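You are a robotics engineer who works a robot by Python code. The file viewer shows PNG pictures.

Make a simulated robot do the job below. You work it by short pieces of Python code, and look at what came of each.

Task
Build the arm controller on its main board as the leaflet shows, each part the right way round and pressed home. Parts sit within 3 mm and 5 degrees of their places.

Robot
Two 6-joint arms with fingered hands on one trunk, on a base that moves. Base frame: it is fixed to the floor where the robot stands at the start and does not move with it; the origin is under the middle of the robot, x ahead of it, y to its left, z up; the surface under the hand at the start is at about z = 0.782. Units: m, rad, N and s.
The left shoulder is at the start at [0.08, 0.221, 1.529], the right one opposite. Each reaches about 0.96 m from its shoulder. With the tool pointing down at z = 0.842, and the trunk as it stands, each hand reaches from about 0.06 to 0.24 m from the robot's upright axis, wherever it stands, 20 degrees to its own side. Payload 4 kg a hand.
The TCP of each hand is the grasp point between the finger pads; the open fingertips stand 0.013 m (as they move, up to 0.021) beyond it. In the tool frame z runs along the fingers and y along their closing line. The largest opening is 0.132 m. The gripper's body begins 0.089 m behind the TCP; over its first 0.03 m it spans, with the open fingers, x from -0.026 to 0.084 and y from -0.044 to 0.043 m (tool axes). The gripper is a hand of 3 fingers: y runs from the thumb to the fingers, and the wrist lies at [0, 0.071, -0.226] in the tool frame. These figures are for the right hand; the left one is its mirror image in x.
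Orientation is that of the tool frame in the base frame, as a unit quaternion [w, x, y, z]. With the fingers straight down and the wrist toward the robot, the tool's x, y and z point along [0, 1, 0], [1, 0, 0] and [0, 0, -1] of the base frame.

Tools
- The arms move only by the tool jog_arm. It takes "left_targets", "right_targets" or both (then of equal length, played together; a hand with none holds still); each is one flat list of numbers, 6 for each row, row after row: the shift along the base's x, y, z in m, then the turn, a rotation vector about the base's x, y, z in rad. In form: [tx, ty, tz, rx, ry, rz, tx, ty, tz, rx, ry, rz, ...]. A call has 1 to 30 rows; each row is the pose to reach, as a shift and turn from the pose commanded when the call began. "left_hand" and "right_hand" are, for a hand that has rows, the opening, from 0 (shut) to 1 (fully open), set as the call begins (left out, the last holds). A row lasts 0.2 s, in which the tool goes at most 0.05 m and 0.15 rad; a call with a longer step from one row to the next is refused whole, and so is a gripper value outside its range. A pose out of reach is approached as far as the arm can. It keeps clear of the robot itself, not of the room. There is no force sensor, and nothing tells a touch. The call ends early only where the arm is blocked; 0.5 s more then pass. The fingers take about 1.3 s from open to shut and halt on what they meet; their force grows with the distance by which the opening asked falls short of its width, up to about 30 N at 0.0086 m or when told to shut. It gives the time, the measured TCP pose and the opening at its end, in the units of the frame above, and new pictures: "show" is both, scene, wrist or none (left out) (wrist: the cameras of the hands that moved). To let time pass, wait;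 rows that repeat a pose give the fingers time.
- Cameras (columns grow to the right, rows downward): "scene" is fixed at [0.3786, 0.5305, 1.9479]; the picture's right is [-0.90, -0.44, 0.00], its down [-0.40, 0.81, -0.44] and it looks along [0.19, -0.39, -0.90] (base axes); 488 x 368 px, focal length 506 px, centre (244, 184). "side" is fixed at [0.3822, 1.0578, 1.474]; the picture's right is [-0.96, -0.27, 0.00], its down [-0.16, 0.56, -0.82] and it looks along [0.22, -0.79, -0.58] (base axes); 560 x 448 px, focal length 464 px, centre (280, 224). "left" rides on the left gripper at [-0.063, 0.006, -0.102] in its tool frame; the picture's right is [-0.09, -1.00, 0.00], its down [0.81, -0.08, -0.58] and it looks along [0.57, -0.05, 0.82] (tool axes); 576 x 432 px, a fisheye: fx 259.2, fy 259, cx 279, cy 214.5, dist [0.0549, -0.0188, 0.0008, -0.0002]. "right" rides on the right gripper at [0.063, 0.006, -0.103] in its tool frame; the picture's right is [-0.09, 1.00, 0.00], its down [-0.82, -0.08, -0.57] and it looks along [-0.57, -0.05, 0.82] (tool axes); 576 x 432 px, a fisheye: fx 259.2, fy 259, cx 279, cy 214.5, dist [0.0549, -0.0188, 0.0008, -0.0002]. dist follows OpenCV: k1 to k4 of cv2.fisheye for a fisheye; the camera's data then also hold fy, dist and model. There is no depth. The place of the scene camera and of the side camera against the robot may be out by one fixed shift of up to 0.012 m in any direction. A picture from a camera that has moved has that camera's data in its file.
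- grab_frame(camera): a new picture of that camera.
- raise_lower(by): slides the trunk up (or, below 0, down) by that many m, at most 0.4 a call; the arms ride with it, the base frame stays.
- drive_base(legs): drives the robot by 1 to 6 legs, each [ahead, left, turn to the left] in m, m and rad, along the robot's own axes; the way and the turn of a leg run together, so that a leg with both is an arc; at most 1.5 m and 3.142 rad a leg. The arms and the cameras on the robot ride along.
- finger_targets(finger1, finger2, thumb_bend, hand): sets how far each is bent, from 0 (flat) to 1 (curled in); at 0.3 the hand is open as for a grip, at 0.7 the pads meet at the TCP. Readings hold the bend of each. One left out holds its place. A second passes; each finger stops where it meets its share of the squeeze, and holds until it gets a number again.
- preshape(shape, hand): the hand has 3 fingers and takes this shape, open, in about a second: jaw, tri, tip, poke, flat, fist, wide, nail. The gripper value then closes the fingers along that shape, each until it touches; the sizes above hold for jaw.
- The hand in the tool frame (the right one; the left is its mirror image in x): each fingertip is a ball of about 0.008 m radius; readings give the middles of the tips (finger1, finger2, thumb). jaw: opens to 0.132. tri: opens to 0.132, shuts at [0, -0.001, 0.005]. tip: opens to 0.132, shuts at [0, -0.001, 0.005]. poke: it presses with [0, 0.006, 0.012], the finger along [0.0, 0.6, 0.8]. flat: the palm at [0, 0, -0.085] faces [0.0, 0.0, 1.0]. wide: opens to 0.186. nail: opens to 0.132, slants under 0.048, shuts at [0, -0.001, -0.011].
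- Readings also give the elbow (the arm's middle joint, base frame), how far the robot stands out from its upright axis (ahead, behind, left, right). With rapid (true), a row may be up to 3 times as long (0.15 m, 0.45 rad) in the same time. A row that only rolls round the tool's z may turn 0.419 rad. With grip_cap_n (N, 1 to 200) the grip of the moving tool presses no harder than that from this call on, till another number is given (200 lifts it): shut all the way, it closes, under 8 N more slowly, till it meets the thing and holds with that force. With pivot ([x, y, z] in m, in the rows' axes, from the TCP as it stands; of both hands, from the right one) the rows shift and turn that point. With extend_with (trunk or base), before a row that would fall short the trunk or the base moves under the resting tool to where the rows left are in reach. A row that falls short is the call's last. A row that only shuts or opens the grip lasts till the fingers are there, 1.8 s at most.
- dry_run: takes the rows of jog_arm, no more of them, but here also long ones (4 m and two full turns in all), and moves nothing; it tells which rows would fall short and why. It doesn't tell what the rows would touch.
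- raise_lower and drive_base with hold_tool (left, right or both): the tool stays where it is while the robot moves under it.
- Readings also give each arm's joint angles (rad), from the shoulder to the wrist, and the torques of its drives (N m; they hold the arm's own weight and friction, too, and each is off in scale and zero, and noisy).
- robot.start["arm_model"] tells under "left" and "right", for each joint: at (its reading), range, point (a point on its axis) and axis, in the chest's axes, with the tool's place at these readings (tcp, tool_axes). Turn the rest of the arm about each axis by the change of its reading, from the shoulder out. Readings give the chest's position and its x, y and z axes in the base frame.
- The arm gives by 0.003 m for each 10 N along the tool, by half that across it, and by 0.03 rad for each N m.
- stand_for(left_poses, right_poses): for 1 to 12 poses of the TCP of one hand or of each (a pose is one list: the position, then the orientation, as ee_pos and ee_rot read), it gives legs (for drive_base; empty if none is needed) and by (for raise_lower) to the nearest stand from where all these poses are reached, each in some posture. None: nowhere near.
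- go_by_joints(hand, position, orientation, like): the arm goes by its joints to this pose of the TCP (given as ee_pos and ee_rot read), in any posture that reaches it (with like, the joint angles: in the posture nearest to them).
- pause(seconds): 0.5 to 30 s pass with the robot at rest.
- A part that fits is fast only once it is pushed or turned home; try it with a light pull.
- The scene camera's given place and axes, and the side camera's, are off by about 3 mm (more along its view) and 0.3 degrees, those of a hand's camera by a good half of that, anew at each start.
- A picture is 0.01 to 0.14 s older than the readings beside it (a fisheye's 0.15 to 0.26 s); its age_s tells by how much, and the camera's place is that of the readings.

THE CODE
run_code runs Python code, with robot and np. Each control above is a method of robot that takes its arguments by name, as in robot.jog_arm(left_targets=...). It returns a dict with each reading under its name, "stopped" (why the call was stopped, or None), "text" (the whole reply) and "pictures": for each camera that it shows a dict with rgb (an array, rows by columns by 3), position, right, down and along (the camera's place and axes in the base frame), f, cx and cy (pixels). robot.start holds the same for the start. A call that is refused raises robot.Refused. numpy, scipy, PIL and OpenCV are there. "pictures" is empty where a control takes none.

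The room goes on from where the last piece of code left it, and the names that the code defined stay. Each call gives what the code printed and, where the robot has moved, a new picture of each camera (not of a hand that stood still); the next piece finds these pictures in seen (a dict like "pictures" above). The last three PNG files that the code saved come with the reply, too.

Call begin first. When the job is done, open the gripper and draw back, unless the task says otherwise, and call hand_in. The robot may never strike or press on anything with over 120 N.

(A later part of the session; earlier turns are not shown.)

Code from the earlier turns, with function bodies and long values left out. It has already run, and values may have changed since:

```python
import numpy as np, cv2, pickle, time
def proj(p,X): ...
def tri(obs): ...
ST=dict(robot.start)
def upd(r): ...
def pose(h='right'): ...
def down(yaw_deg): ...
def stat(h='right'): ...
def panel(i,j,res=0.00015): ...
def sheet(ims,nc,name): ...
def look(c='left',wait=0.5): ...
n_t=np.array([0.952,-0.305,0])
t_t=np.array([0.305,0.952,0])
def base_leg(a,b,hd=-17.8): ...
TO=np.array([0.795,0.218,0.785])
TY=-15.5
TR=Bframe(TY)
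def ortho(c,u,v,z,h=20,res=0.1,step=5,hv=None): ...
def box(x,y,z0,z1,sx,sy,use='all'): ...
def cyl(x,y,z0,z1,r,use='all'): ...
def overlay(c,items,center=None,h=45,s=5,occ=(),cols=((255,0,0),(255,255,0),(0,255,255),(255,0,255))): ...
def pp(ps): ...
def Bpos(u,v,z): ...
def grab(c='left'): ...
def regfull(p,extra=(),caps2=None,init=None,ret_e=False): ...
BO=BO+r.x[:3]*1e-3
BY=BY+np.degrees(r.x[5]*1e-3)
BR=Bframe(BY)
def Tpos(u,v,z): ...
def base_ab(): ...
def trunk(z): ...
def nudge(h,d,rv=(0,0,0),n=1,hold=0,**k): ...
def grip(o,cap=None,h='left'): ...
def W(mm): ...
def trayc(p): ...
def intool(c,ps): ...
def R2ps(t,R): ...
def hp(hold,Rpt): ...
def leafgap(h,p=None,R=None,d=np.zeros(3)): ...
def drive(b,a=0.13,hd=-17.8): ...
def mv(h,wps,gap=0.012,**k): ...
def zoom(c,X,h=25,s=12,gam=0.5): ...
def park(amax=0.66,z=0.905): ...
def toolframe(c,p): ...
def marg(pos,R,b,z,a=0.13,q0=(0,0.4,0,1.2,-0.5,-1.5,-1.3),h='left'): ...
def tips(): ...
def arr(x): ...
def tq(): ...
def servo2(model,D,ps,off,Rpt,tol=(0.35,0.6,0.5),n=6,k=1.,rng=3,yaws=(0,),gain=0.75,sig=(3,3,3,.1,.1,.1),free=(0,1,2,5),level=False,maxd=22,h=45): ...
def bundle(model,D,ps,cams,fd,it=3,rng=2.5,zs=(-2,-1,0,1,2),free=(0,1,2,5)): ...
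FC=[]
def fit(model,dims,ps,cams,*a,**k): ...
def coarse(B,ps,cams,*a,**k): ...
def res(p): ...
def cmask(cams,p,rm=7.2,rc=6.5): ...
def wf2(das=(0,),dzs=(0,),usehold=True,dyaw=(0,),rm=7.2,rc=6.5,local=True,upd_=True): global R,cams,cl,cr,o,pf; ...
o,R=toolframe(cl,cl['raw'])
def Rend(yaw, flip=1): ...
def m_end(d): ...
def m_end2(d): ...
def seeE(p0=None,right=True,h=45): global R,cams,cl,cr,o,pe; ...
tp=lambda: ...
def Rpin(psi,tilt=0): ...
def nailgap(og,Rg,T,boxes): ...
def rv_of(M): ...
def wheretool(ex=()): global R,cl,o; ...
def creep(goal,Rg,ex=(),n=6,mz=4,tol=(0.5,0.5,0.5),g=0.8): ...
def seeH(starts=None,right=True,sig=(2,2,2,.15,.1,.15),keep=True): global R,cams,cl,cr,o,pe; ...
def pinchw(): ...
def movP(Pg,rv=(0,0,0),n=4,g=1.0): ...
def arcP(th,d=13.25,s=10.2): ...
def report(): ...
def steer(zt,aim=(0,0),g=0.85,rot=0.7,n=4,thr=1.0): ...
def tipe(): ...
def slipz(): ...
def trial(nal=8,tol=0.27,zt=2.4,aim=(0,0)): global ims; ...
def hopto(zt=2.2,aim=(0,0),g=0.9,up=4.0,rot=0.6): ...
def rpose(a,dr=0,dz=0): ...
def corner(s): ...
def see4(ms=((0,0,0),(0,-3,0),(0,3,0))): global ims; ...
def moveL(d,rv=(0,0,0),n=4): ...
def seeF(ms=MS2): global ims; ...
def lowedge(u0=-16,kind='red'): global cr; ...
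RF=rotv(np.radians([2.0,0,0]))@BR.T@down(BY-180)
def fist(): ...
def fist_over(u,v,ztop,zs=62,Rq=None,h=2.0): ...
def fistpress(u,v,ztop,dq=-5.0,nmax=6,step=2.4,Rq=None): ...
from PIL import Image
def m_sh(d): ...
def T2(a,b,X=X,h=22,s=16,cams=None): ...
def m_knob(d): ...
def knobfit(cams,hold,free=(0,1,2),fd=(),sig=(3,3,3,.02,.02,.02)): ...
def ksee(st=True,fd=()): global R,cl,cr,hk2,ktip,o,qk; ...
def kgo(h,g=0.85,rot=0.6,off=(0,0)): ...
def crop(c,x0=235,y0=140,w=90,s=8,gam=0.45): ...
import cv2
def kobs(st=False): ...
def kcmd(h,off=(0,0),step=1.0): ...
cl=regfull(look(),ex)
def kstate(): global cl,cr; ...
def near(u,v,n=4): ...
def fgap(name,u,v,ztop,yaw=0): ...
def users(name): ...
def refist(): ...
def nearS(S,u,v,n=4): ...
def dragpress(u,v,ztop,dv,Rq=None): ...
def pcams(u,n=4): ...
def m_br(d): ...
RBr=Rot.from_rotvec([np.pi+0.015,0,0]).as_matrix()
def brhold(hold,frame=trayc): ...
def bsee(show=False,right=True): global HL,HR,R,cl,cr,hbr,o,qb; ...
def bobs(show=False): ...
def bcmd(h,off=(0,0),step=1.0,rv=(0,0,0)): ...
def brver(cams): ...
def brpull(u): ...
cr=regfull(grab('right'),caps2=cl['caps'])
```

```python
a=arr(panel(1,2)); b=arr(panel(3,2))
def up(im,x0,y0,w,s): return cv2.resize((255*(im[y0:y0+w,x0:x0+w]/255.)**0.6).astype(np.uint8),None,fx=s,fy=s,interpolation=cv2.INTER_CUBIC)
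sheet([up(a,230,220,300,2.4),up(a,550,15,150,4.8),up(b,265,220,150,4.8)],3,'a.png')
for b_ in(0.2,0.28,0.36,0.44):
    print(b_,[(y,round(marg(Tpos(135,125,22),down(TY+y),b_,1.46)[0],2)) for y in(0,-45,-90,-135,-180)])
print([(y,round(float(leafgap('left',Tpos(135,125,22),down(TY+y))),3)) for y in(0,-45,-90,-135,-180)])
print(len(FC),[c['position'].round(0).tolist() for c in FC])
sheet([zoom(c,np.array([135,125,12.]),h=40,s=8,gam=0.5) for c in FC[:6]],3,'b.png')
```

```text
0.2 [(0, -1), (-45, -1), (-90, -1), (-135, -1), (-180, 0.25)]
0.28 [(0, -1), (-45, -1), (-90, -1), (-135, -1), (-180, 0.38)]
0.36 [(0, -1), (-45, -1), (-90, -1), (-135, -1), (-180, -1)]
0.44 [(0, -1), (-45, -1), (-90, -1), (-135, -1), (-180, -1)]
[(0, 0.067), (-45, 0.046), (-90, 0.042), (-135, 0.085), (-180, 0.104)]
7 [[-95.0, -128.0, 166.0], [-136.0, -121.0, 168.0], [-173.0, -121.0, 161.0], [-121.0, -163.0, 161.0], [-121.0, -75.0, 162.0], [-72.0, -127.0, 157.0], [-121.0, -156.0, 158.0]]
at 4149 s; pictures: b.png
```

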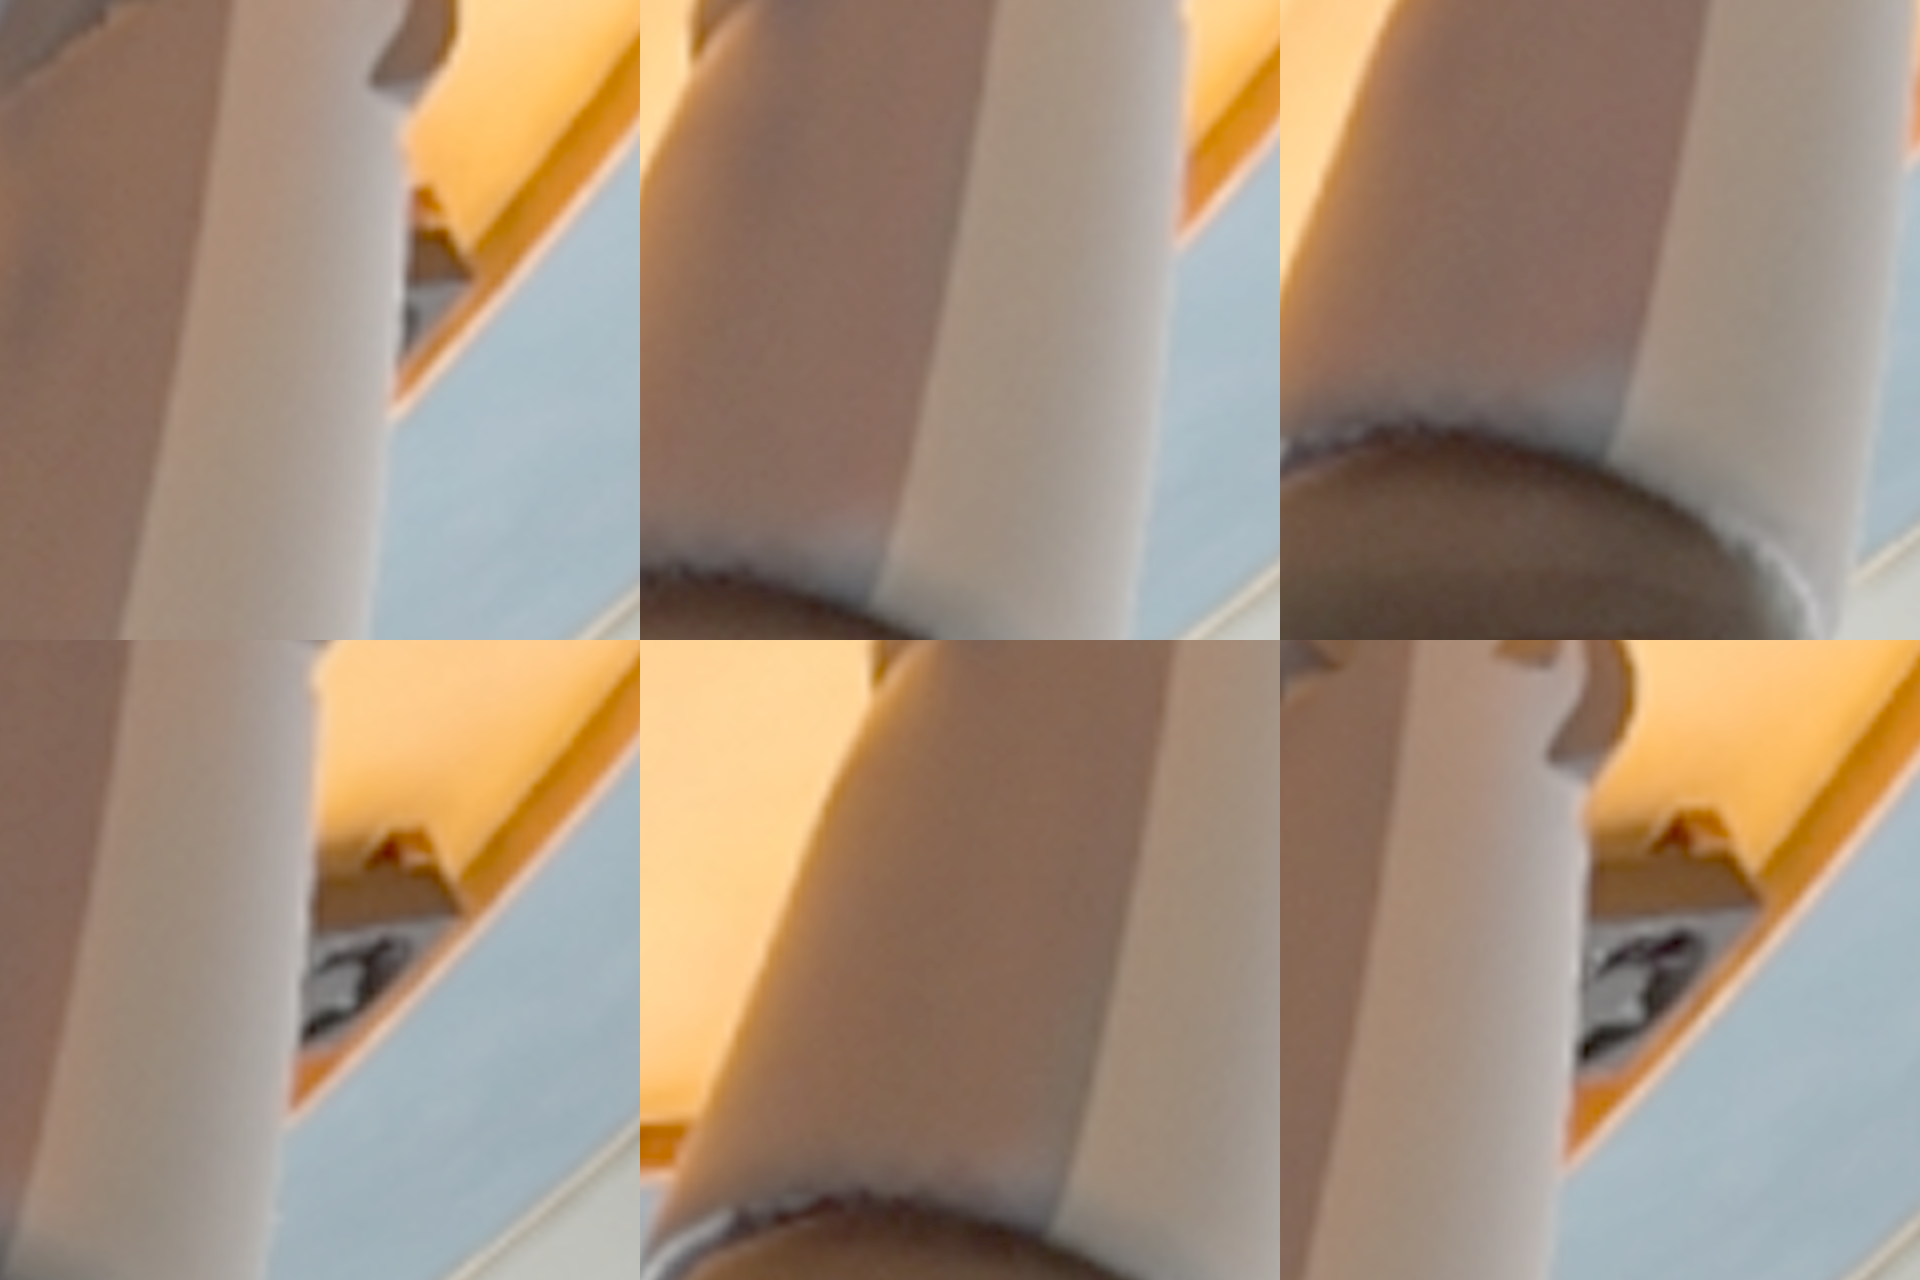

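```python
A_=arr(panel(1,2)); B_=arr(panel(3,2))
Image.fromarray(np.hstack([up(A_,230,220,300,2.0),up(A_,550,15,150,4.0),up(B_,265,220,150,4.0)])).save('leaf2.png')
for a_ in(0.13,0.17):
  for z_ in(1.36,1.42,1.48):
    print(a_,z_,[(b_,[round(marg(Tpos(135,125,zz),down(TY-180),b_,z_,a=a_)[0],2) for zz in(22,75)]) for b_ in(0.2,0.25,0.3,0.35)])
print({k:v for k,v in ST.items() if 'stand' in k or 'out' in k})
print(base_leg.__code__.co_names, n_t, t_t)
```

```text
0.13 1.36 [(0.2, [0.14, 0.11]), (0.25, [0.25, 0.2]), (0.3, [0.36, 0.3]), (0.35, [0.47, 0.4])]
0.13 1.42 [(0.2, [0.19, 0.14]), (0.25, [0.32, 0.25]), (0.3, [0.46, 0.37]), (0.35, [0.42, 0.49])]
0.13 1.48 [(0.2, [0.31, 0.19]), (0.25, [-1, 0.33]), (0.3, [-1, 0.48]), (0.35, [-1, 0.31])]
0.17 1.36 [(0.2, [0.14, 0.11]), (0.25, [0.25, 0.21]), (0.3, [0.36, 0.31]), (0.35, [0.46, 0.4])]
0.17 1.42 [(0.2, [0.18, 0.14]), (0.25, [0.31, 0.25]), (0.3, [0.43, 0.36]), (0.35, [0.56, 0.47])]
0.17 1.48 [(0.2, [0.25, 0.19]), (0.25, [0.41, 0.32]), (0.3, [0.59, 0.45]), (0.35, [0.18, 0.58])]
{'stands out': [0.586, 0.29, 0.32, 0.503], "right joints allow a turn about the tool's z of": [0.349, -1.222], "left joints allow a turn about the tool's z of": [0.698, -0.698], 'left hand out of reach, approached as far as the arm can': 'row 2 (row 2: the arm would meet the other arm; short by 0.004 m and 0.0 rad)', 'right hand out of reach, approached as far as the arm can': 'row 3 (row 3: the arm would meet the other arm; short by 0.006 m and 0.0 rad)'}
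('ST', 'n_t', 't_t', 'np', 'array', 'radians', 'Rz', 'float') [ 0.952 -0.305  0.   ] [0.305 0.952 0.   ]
at 4149 s; pictures: leaf2.png
```

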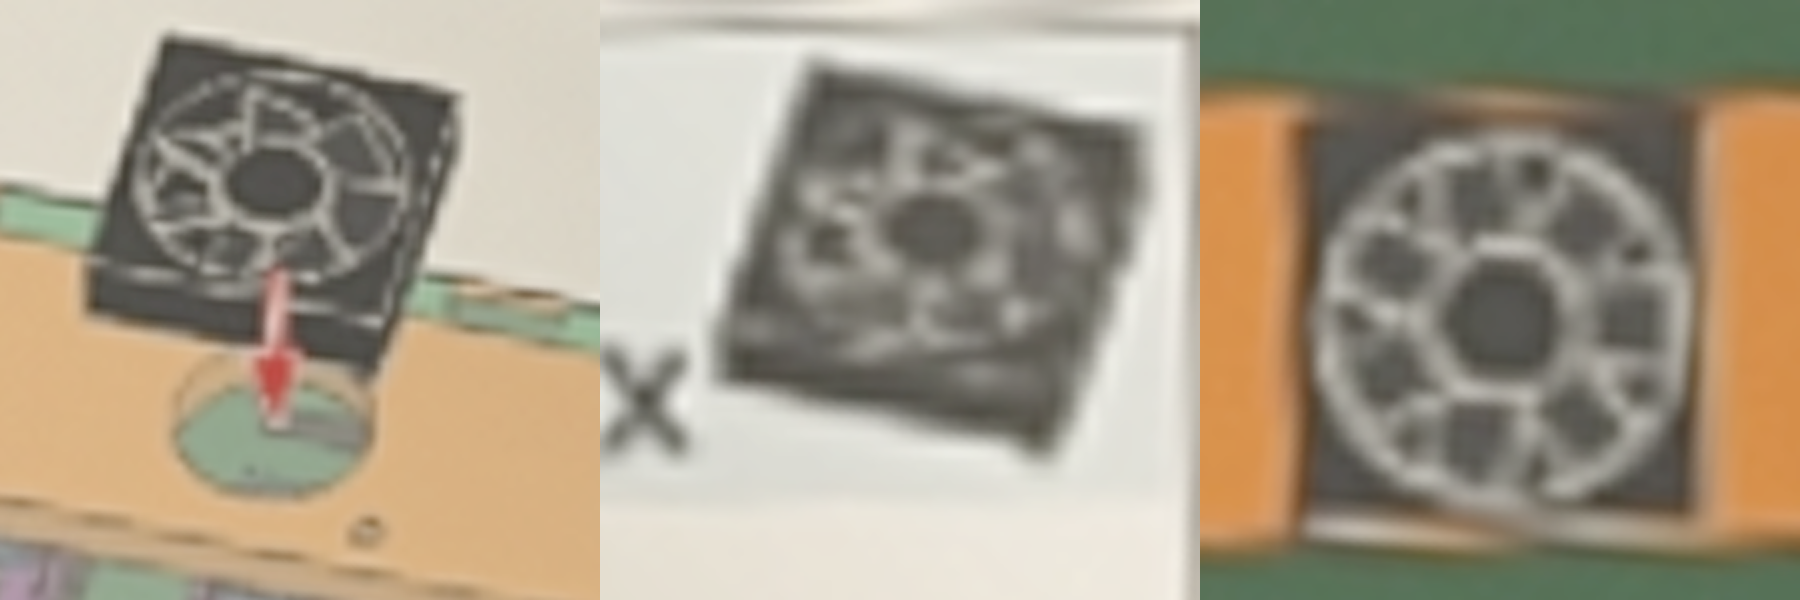

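```python
mv('left',[(Bpos(60,18,100),down(BY-180)),(Bpos(-40,-40,115),down(BY-180))],step=0.025)
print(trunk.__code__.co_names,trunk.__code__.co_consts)
park(z=0.97); stat(); print(pose('left')[0])
drive(0.335); trunk(1.41); stat()
for h in('left','right'):
    p,_=pose(h); print(h,p.round(3),'tray',(TR.T@(p-TO)*1000).round(0),'board',(BR.T@(p-BO)*1000).round(0),leafgap(h))
print({k:v for k,v in ST.items() if 'elbow' in k})
```

```text
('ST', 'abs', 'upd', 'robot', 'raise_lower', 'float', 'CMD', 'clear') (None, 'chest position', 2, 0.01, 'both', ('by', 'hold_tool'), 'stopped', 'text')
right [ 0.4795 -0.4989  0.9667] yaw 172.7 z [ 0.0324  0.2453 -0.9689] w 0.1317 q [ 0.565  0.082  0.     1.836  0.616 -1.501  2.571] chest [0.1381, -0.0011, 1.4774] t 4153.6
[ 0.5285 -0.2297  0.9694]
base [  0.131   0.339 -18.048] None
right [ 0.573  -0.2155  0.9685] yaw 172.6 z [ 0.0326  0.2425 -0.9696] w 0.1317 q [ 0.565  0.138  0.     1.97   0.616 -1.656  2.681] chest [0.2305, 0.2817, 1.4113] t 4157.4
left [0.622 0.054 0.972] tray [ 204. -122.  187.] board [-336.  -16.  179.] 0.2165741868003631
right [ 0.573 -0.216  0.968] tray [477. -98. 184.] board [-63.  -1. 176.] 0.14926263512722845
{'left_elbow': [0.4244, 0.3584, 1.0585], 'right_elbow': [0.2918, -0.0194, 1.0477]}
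at 4157 s; pictures: scene, right, left, side
```

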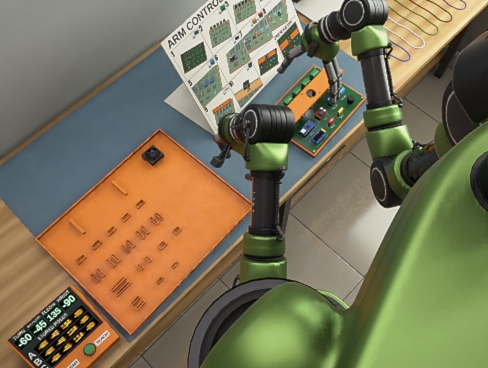

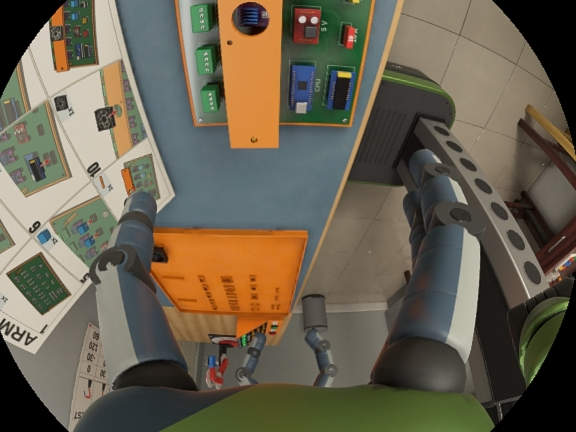

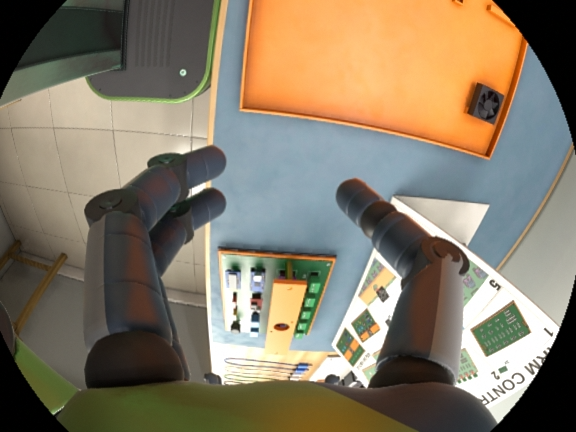

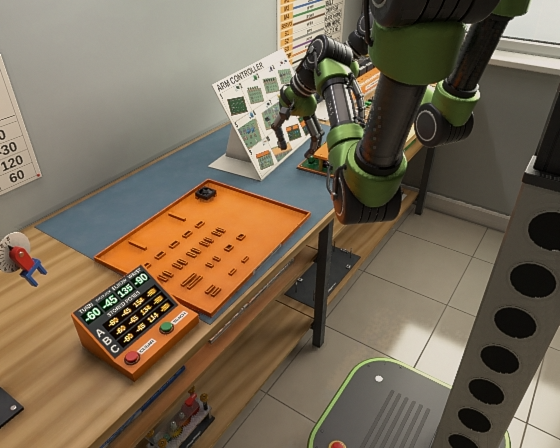

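```python
grip(W(80),200)
VP=[(130,80,65),(135,125,60),(165,125,65),(85,125,50),(110,155,55)]
print([(round(float(leafgap('left',Tpos(*v),down(TY-180))),3),round(marg(Tpos(*v),down(TY-180),0.339,1.411)[0],2)) for v in VP])
mv('left',[(Tpos(130,0,110),down(TY-180))],step=0.03)
NC=[]
for v in VP:
    assert leafgap('left',Tpos(*v),down(TY-180))>0.06
    mv('left',[(Tpos(*v),down(TY-180))],step=0.02); NC.append(trayc(look()))
print([c['position'].round(0).tolist() for c in NC])
sheet([zoom(c,np.array([135,128,12.]),h=55,s=6,gam=0.5) for c in NC]+[cv2.resize(ortho(NC[2],135,128,17,h=40,res=0.12,step=10),(660,660))],3,'fan1.png')
```

```text
[(0.12, 0.44), (0.104, 0.47), (0.075, 0.54), (0.154, 0.36), (0.127, 0.44)]
[[70.0, 74.0, 167.0], [73.0, 118.0, 161.0], [103.0, 118.0, 169.0], [21.0, 118.0, 151.0], [49.0, 149.0, 158.0]]
at 4169 s; pictures: scene, left, side, fan1.png
```

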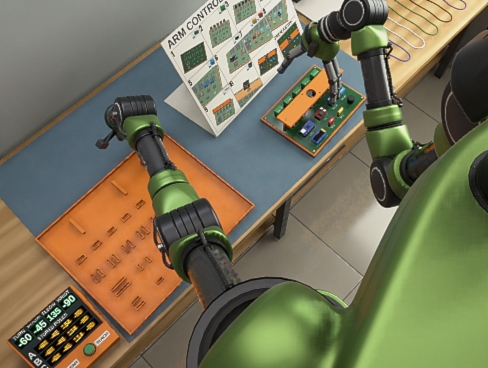

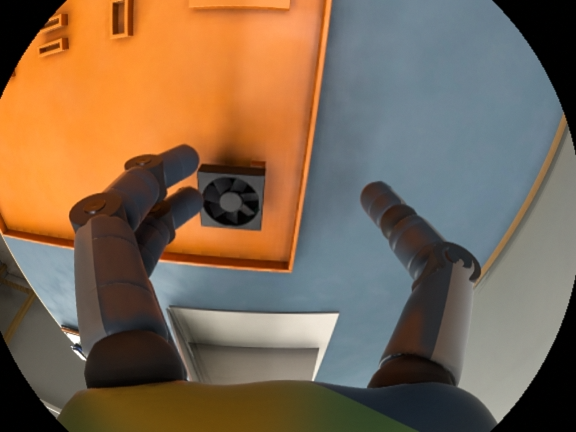

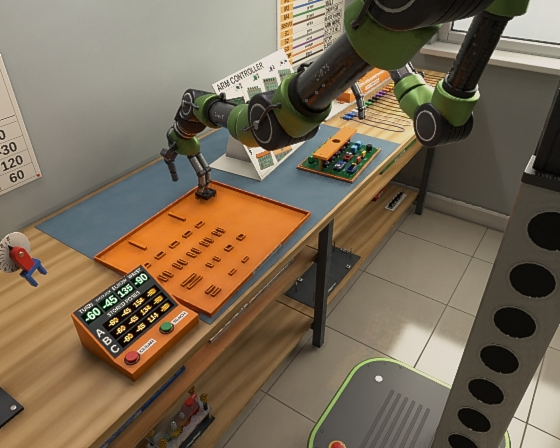

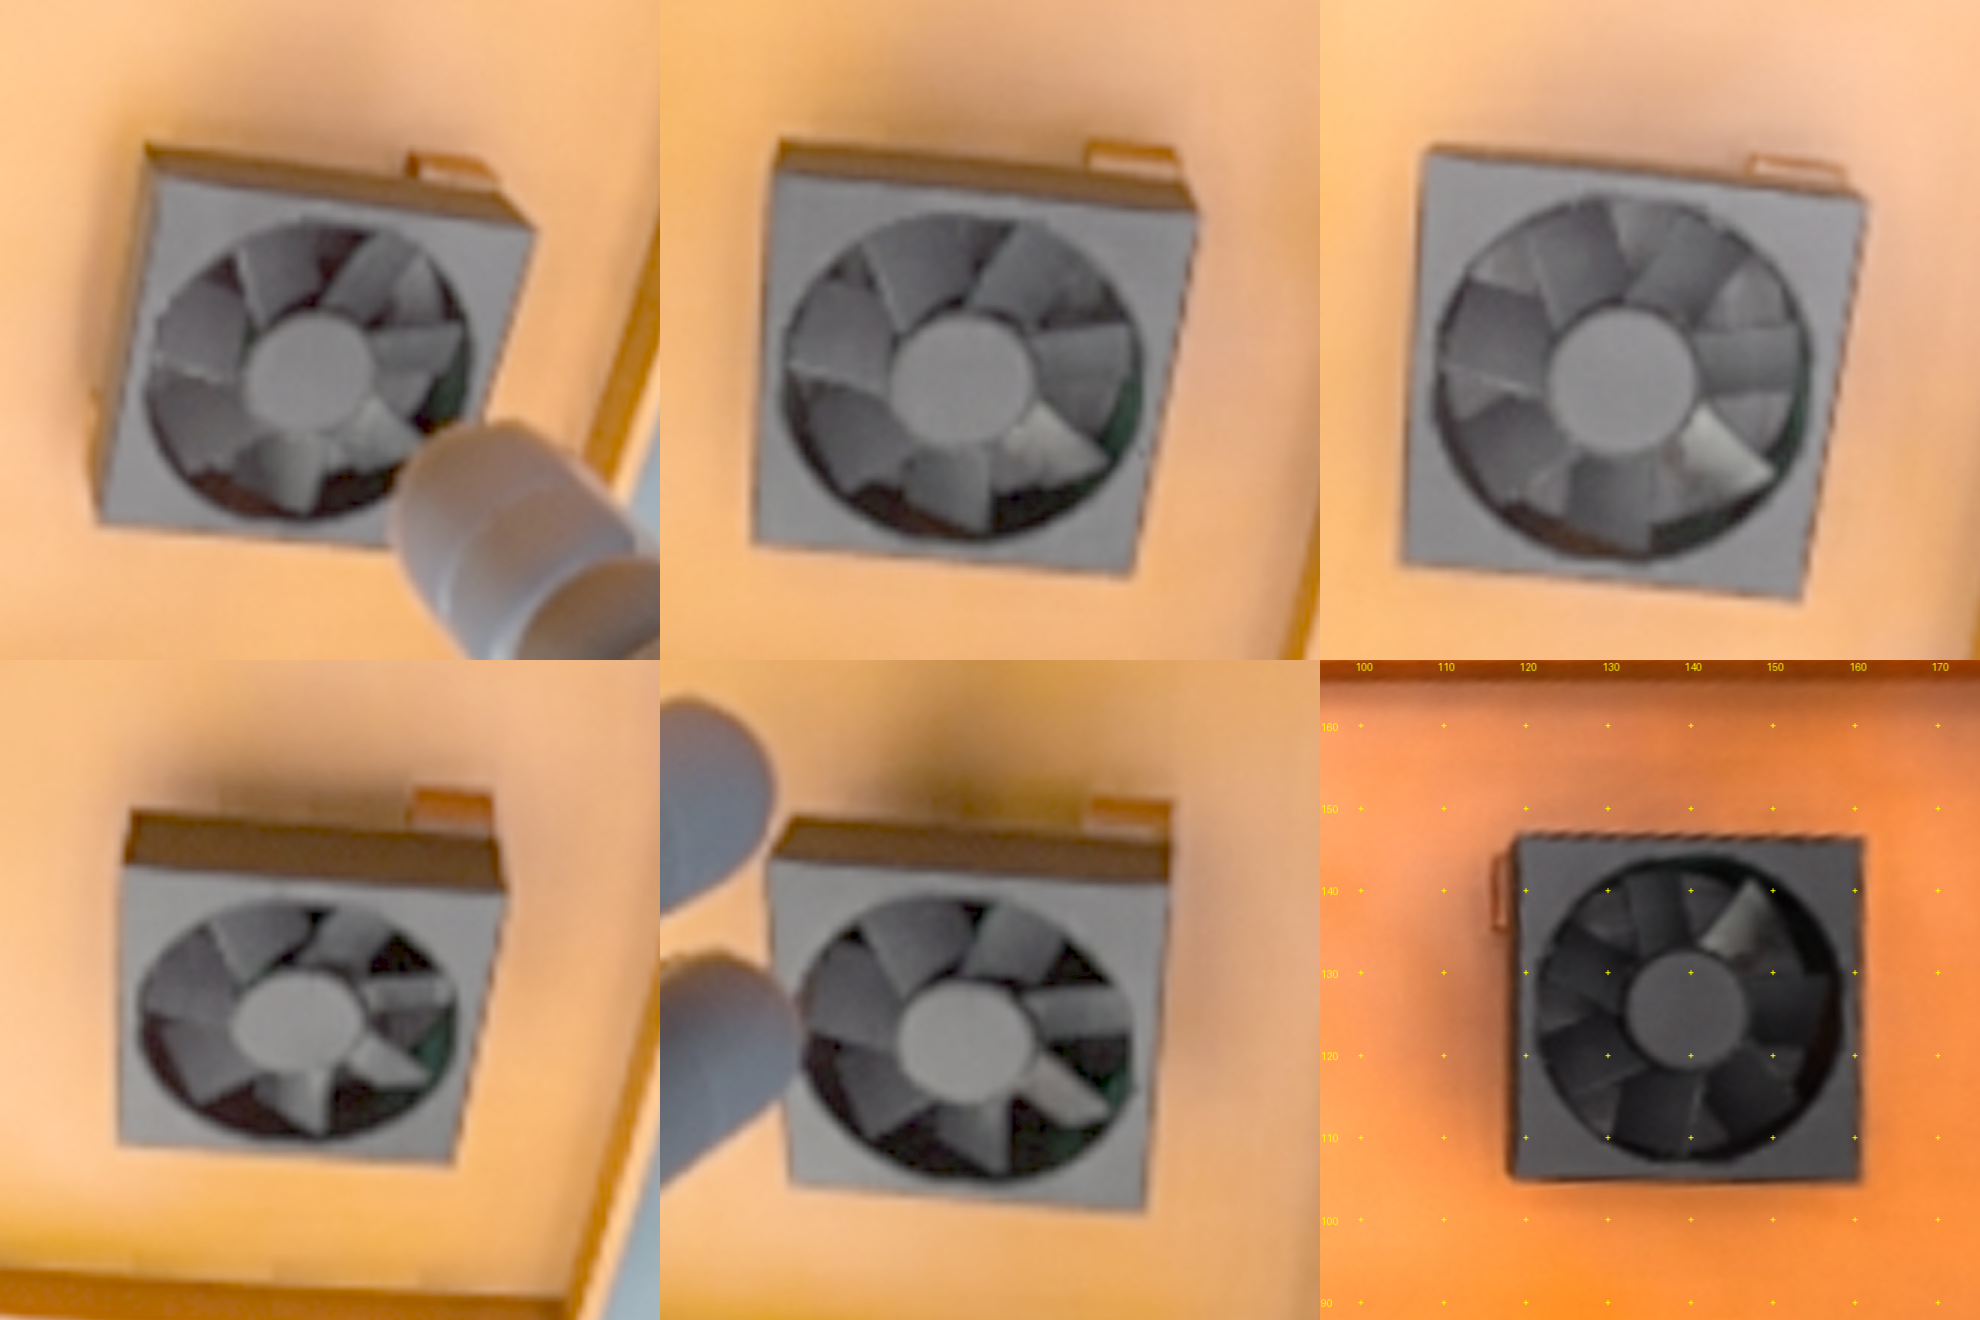

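```python
def m_fan(d): return [box(0,0,-d['t'],0,d['a'],d['b']),cyl(0,0,0.0,0.04,d['rr'],'top'),cyl(0,0,0.0,0.05,d['rh'],'top')]
D_fan=dict(t=10.,a=41.,b=41.,rr=18.2,rh=7.2)
ps=np.array([139,125.5,19,0,0,-0.005])
Df,cs,qf=bundle(m_fan,D_fan,ps,NC,fd=('t','a','b','rr','rh'),it=1,rng=4,zs=(-2,-1,0,1,2),free=(0,1,2,5))
sheet([overlay(c,[(m_fan(Df),qf)],center=qf[:3],h=55,s=6) for c in cs]+[overlay(cs[0],[(m_fan(Df),qf)],center=qf[:3],h=55,s=6)*0],3,'fan2.png')
# scale from raw (kinematic) cameras: triangulate the hub centre
obs=[]
for c in NC:
    p=coarse(m_fan(Df),qf,[c],4,0.5,zs=(-2,-1,0,1,2)); q,_,inf=fit(m_fan,Df,p,[c],free=(0,1,2,5),srchs=(1.5,1.2,1)); obs.append((c,np.array(proj(c,q[None,:3])).reshape(2)))
print(tri(obs))
```

```text
[136.81 123.86 21.72 | 0.0 0.0 -0.7] {'n': 443, 'inl': 0.76, 'med': 0.22}
   [137.21 125.30 21.70 | 0.0 0.0 -0.7] {'n': 440, 'inl': 0.85, 'med': 0.17}
   [138.56 125.44 22.15 | 0.0 0.0 -0.5] {'n': 414, 'inl': 0.8, 'med': 0.19}
   [134.30 124.40 20.05 | 0.0 0.0 -0.3] {'n': 459, 'inl': 0.76, 'med': 0.21}
   [136.28 126.65 21.97 | 0.0 0.0 -0.5] {'n': 464, 'inl': 0.77, 'med': 0.24}
[139.03 125.50 19.19 | 0.0 0.0 -0.3] {'t': 11.43, 'a': 40.43, 'b': 40.95, 'rr': 18.17, 'rh': 7.14} {'n': 2279, 'inl': 0.85, 'med': 0.21}
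(array([140.2213, 125.5888,  14.8995]), [[-1.1, 0.0], [-0.1, -0.4], [-0.3, -0.3], [1.2, 1.5], [0.2, -1.0]])
at 4169 s; pictures: fan2.png
```

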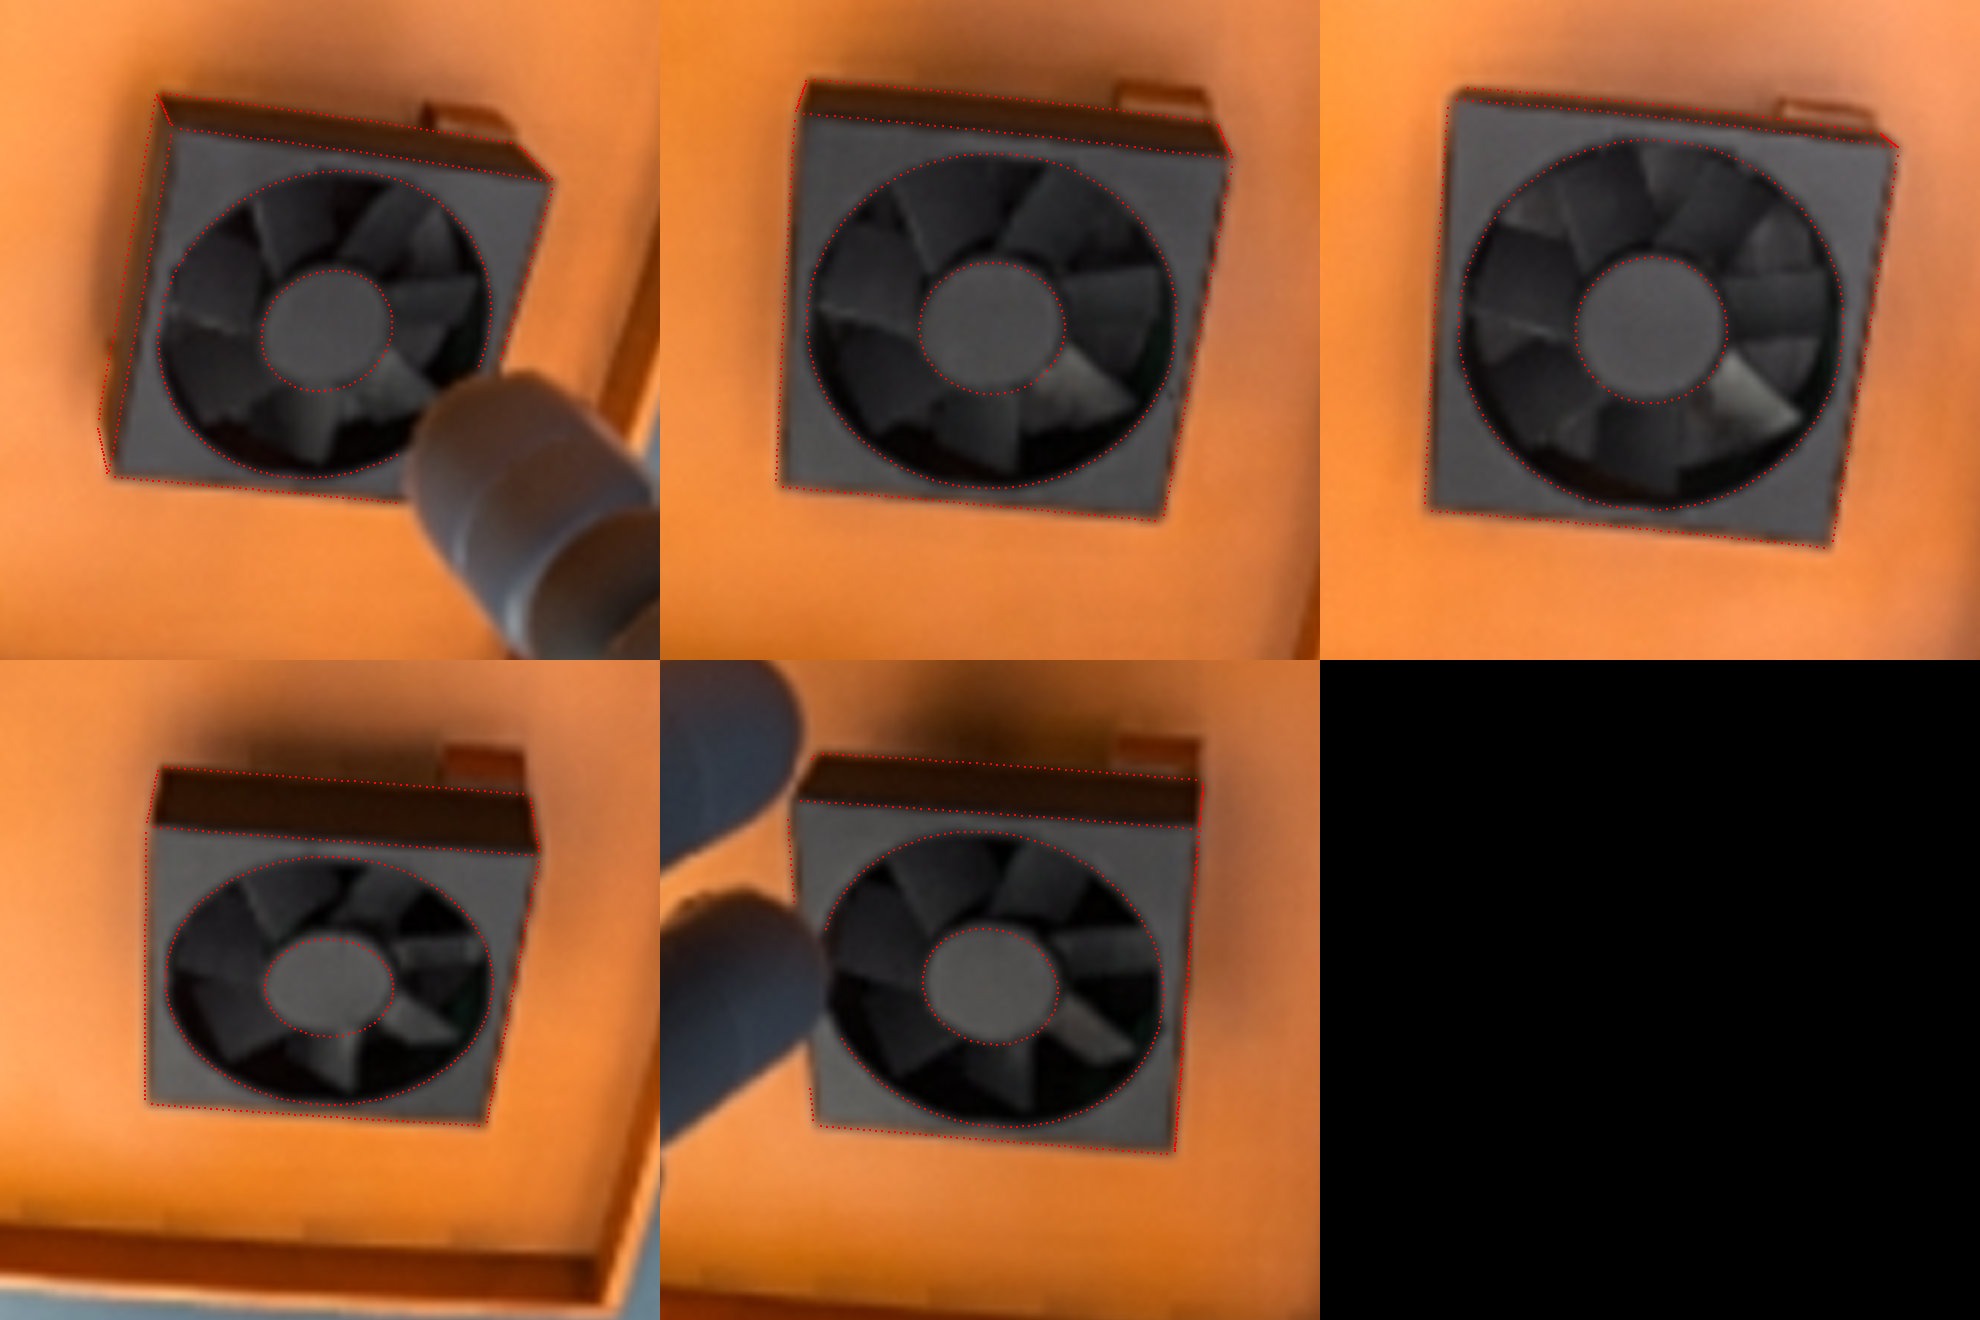

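```python
def m_fan(d): return [box(0,0,-d['t'],0,d['a'],d['b']),cyl(0,0,0.0,0.04,d['rr'],'top')]
D_fan=dict(t=11.5,a=42.,b=42.,rr=18.7)
Df,cs,qf=bundle(m_fan,D_fan,np.array([139,125.5,17,0,0,-0.008]),NC,fd=('t','a','rr'),it=2,rng=4,zs=(-2,-1,0,1,2),free=(0,1,2,3,4,5))
D_fan=Df
mv('left',[(Tpos(138,125,58),down(TY-180))],step=0.02); grip(W(49),200)
ps=np.array([139,125.5,17.5,0,0,-0.008]); ims=[]
for z in(24,12):
    hold,im,ps=servo2(m_fan,D_fan,ps,(-0.6,-0.8,z),RBr,free=(0,1,2,5),tol=(0.8,0.6,0.8),h=70,maxd=30,rng=4); ims.append(im); print(hp(hold,RBr),tq().round(1),tips())
sheet(ims,2,'fan3.png')
```

```text
[139.14 125.30 17.46 | 1.8 1.7 -0.1] {'n': 419, 'inl': 0.86, 'med': 0.17}
   [139.35 125.51 17.85 | 0.3 1.4 -0.5] {'n': 417, 'inl': 0.91, 'med': 0.17}
   [139.27 125.55 18.38 | 0.7 -1.9 -0.5] {'n': 384, 'inl': 0.83, 'med': 0.17}
   [137.47 124.53 16.65 | 0.5 0.7 -0.3] {'n': 420, 'inl': 0.96, 'med': 0.15}
   [138.82 126.03 18.43 | 0.0 0.9 -0.6] {'n': 427, 'inl': 0.93, 'med': 0.18}
[138.96 125.50 17.04 | 0.0 -0.2 -0.5] {'t': 11.65, 'a': 41.84, 'b': 42.0, 'rr': 18.69} {'n': 2044, 'inl': 0.9, 'med': 0.17}
   [138.92 125.49 17.10 | 0.0 -0.3 -0.5] {'n': 419, 'inl': 0.85, 'med': 0.17}
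   [138.93 125.49 17.06 | 0.1 -0.3 -0.5] {'n': 418, 'inl': 0.92, 'med': 0.17}
   [139.05 125.49 17.18 | -0.0 0.7 -0.4] {'n': 368, 'inl': 0.84, 'med': 0.13}
   [139.00 125.50 17.00 | -0.0 -0.2 -0.5] {'n': 420, 'inl': 0.96, 'med': 0.16}
   [139.00 125.50 16.97 | 0.0 -0.2 -0.4] {'n': 422, 'inl': 0.92, 'med': 0.19}
[138.97 125.50 17.04 | 0.0 -0.1 -0.5] {'t': 11.72, 'a': 41.74, 'b': 42.0, 'rr': 18.69} {'n': 2047, 'inl': 0.9, 'med': 0.16}
servo 4 [136.92 124.92 18.06 | 0.0 0.0 -0.4] err [-0.26  0.39 -0.24] [-0.1 -0.3  0. ] {'n': 419, 'inl': 0.85, 'med': 0.19}
[-0.75 0.01 -23.76 | -0.1 -0.3 0.0] [20.2  8. ] [[32.0, 5.8], [31.6, 4.9], [-33.4, 4.1]]
servo 1 [137.89 125.78 17.65 | 0.0 0.0 -0.9] err [ 0.26  0.44 -0.14] [0.4 0.  0.2] {'n': 419, 'inl': 0.83, 'med': 0.17}
[-0.35 0.26 -11.87 | 0.4 0.0 0.2] [21.   7.6] [[32.0, 5.8], [31.6, 4.9], [-33.4, 4.1]]
at 4180 s; pictures: scene, left, side, fan3.png
```

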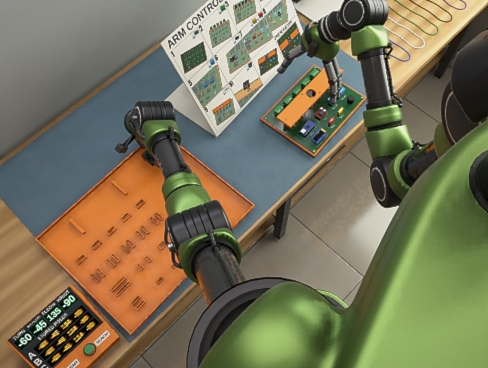

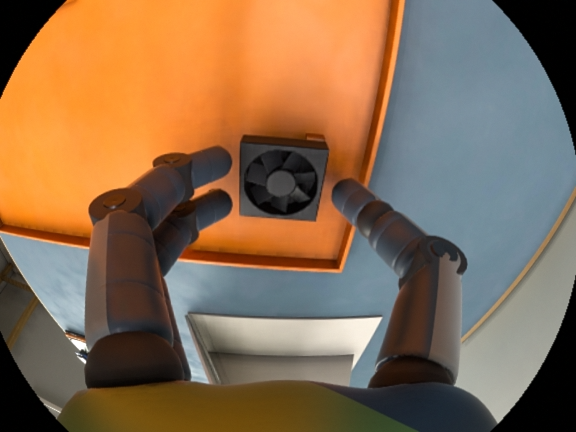

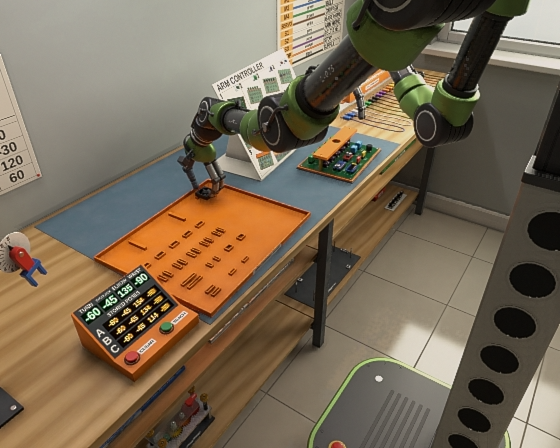

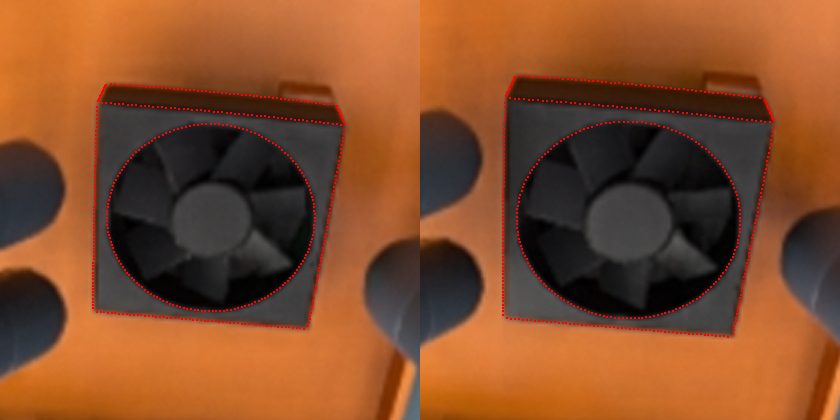

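```python
for z in(4.5,1.0):
    hold,im,ps=servo2(m_fan,D_fan,ps,(-0.6,-0.8,z),RBr,free=(0,1,2,5),tol=(0.8,0.6,0.6),h=70); print(hp(hold,RBr),tq().round(1),tips())
grip(W(31),8); upd(robot.pause(seconds=1.0))
def fnhold(hold,frame=trayc):
    c=frame(look()); o,R=toolframe(c,c['raw']); p0=R2ps(o+R@hold[0],R@hold[1])
    q,_,inf=fit(m_fan,D_fan,p0,[c],free=(0,1,2,3,4,5),sig=(3,3,3,.06,.06,.06),srchs=(3,2,1.3,1)); h_=intool(c,q); print(pp(q),hp(h_,RBr),inf,ST['left_grip_width'],tips(),tq().round(1)); return h_,c,q
hold,c,q=fnhold(hold); ims=[overlay(c,[(m_fan(D_fan),q)],h=70,s=5)]
for i in range(2):
    nudge('left',[0,0,0.005],n=4); hold,c,q=fnhold(hold)
nudge('left',[0,0,0.015],n=4); hold,c,q=fnhold(hold); ims.append(overlay(c,[(m_fan(D_fan),q)],h=70,s=5))
sheet(ims,2,'fan4.png')
```

```text
servo 2 [139.14 125.85 17.31 | 0.0 0.0 -0.6] err [-0.16  0.08  0.04] [-0.2  0.   0. ] {'n': 415, 'inl': 0.83, 'med': 0.16}
[-0.76 0.64 -4.55 | -0.2 0.0 0.0] [20.4  7.6] [[32.0, 5.8], [31.6, 4.9], [-33.4, 4.1]]
servo 2 [138.85 124.12 16.85 | 0.0 0.0 -0.6] err [ 0.64  0.2  -0.05] [ 0.1  0.  -0. ] {'n': 417, 'inl': 0.83, 'med': 0.17}
[0.04 0.59 -0.96 | 0.1 0.0 -0.0] [21.   7.6] [[32.0, 5.8], [31.6, 4.9], [-33.4, 4.1]]
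[138.89 124.31 17.52 | 0.6 1.5 -0.5] [0.05 0.81 -0.30 | 0.8 1.5 0.1] {'n': 365, 'inl': 0.8, 'med': 0.18} 0.0379 [[27.1, 5.7], [28.0, 4.6], [-27.7, 3.7]] [20.9  7.5]
[139.63 127.25 22.42 | 0.7 2.0 -0.6] [0.20 0.85 -0.49 | 0.7 2.1 0.0] {'n': 355, 'inl': 0.83, 'med': 0.16} 0.0379 [[27.1, 5.7], [26.8, 5.6], [-27.7, 3.7]] [21.1  7.4]
[139.62 127.19 27.73 | 0.5 2.0 -0.5] [0.23 0.86 -0.56 | 0.7 2.1 0.0] {'n': 361, 'inl': 0.83, 'med': 0.17} 0.0385 [[27.1, 5.7], [27.0, 5.0], [-27.7, 3.7]] [20.6  8. ]
[140.16 128.99 43.15 | -0.3 0.3 -0.5] [0.05 1.24 -0.19 | -0.3 0.4 0.1] {'n': 362, 'inl': 0.84, 'med': 0.21} 0.039 [[27.1, 5.7], [26.3, 5.8], [-27.7, 3.7]] [21.1  7.8]
at 4194 s; pictures: scene, left, side, fan4.png
```

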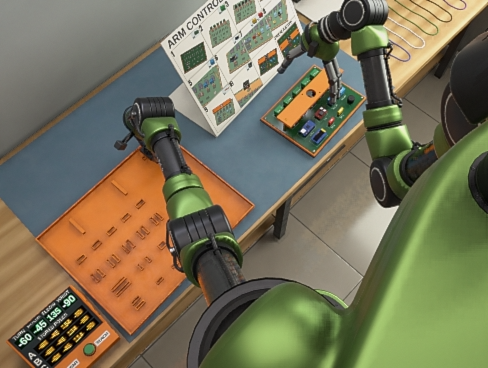

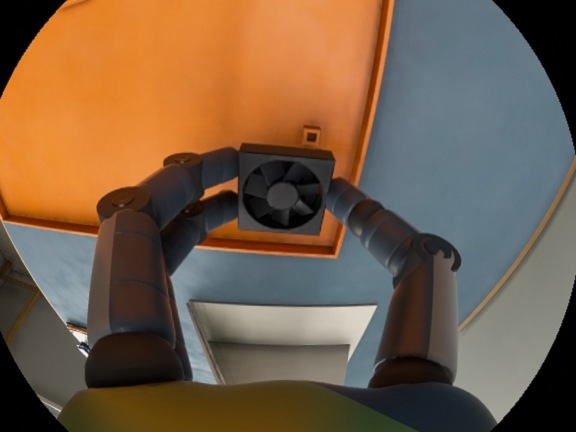

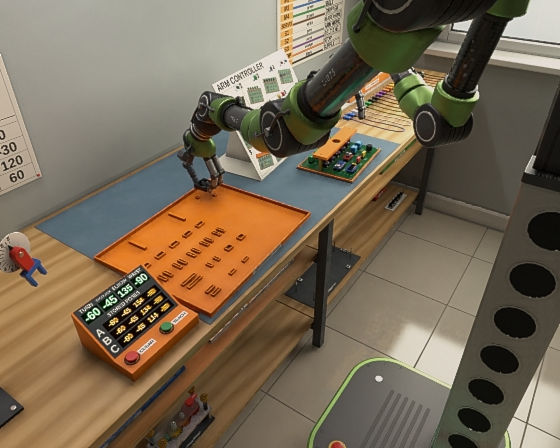

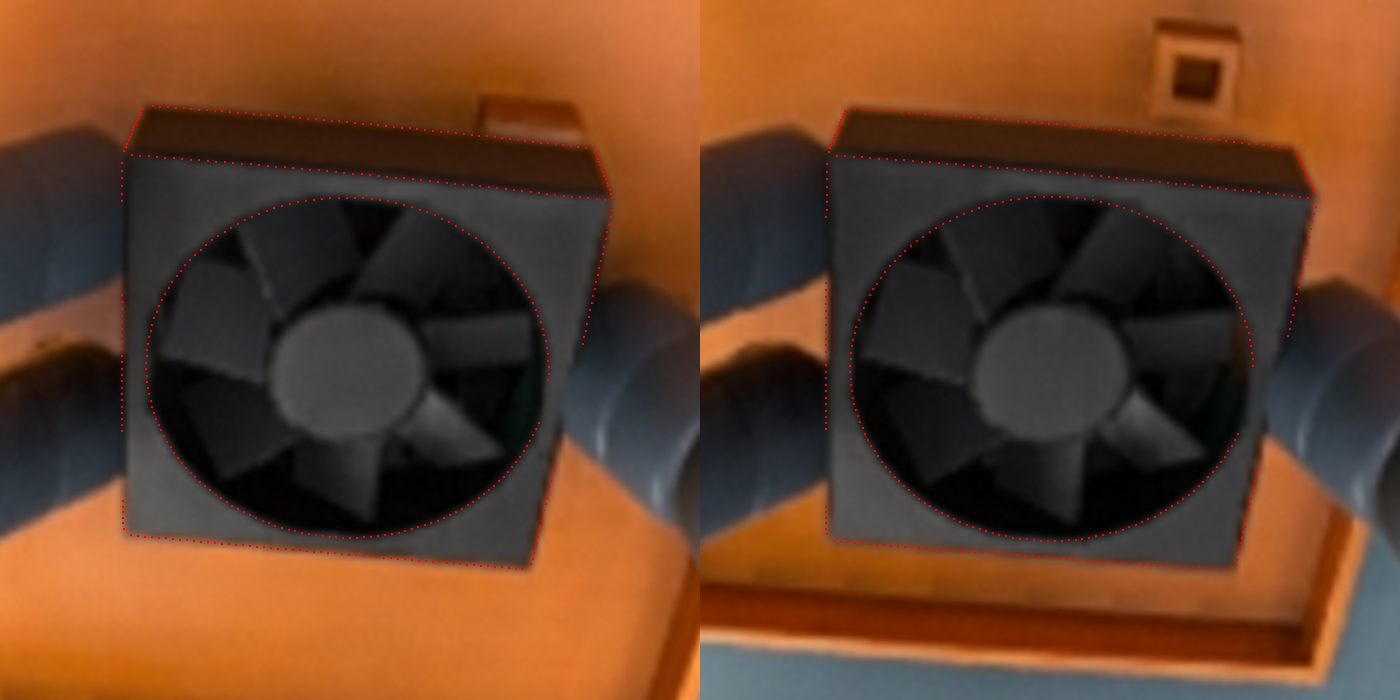

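```python
hfn=hold
p,R0=pose('left'); mv('left',[(p*[1,1,0]+[0,0,Tpos(0,0,62)[2]],R0),(Tpos(130,-60,62),R0)],step=0.015)
trunk(1.478)
mv('left',[(Tpos(130,-60,112),R0)],step=0.015)
a0,b0,_=base_ab()
print([round(float(leafgap('left',d=t_t*s)),3) for s in np.linspace(0,0.045-b0,7)],[round(float(leafgap('right',d=t_t*s)),3) for s in np.linspace(0,0.045-b0,7)])
p,_=pose('left'); print('after drive, left in board',(BR.T@(p+t_t*(0.045-b0)-BO)*1000).round(0))
drive(0.05); hfn,c,q=fnhold(hfn)
p,_=pose('right'); print('right in board',(BR.T@(p-BO)*1000).round(0)); stat()
```

```text
[0.196, 0.161, 0.134, 0.12, 0.121, 0.125, 0.129] [0.149, 0.153, 0.157, 0.161, 0.165, 0.169, 0.177]
after drive, left in board [-116.   27.  105.]
base [  0.128   0.045 -17.303] None
[419.75 -70.46 110.12 | 0.6 0.8 0.3] [0.10 0.93 -0.37 | 0.7 0.9 0.4] {'n': 363, 'inl': 0.8, 'med': 0.21} 0.0388 [[27.1, 5.7], [26.6, 5.0], [-27.7, 3.7]] [12.7  7.8]
right in board [227. -20. 176.]
right [ 0.4865 -0.4927  0.9682] yaw 173.2 z [ 0.0286  0.2457 -0.9689] w 0.1317 q [ 0.569  0.084  0.     1.84   0.616 -1.506  2.573] chest [0.141, 0.0029, 1.4757] t 4203.4
at 4203 s; pictures: scene, right, left, side
```

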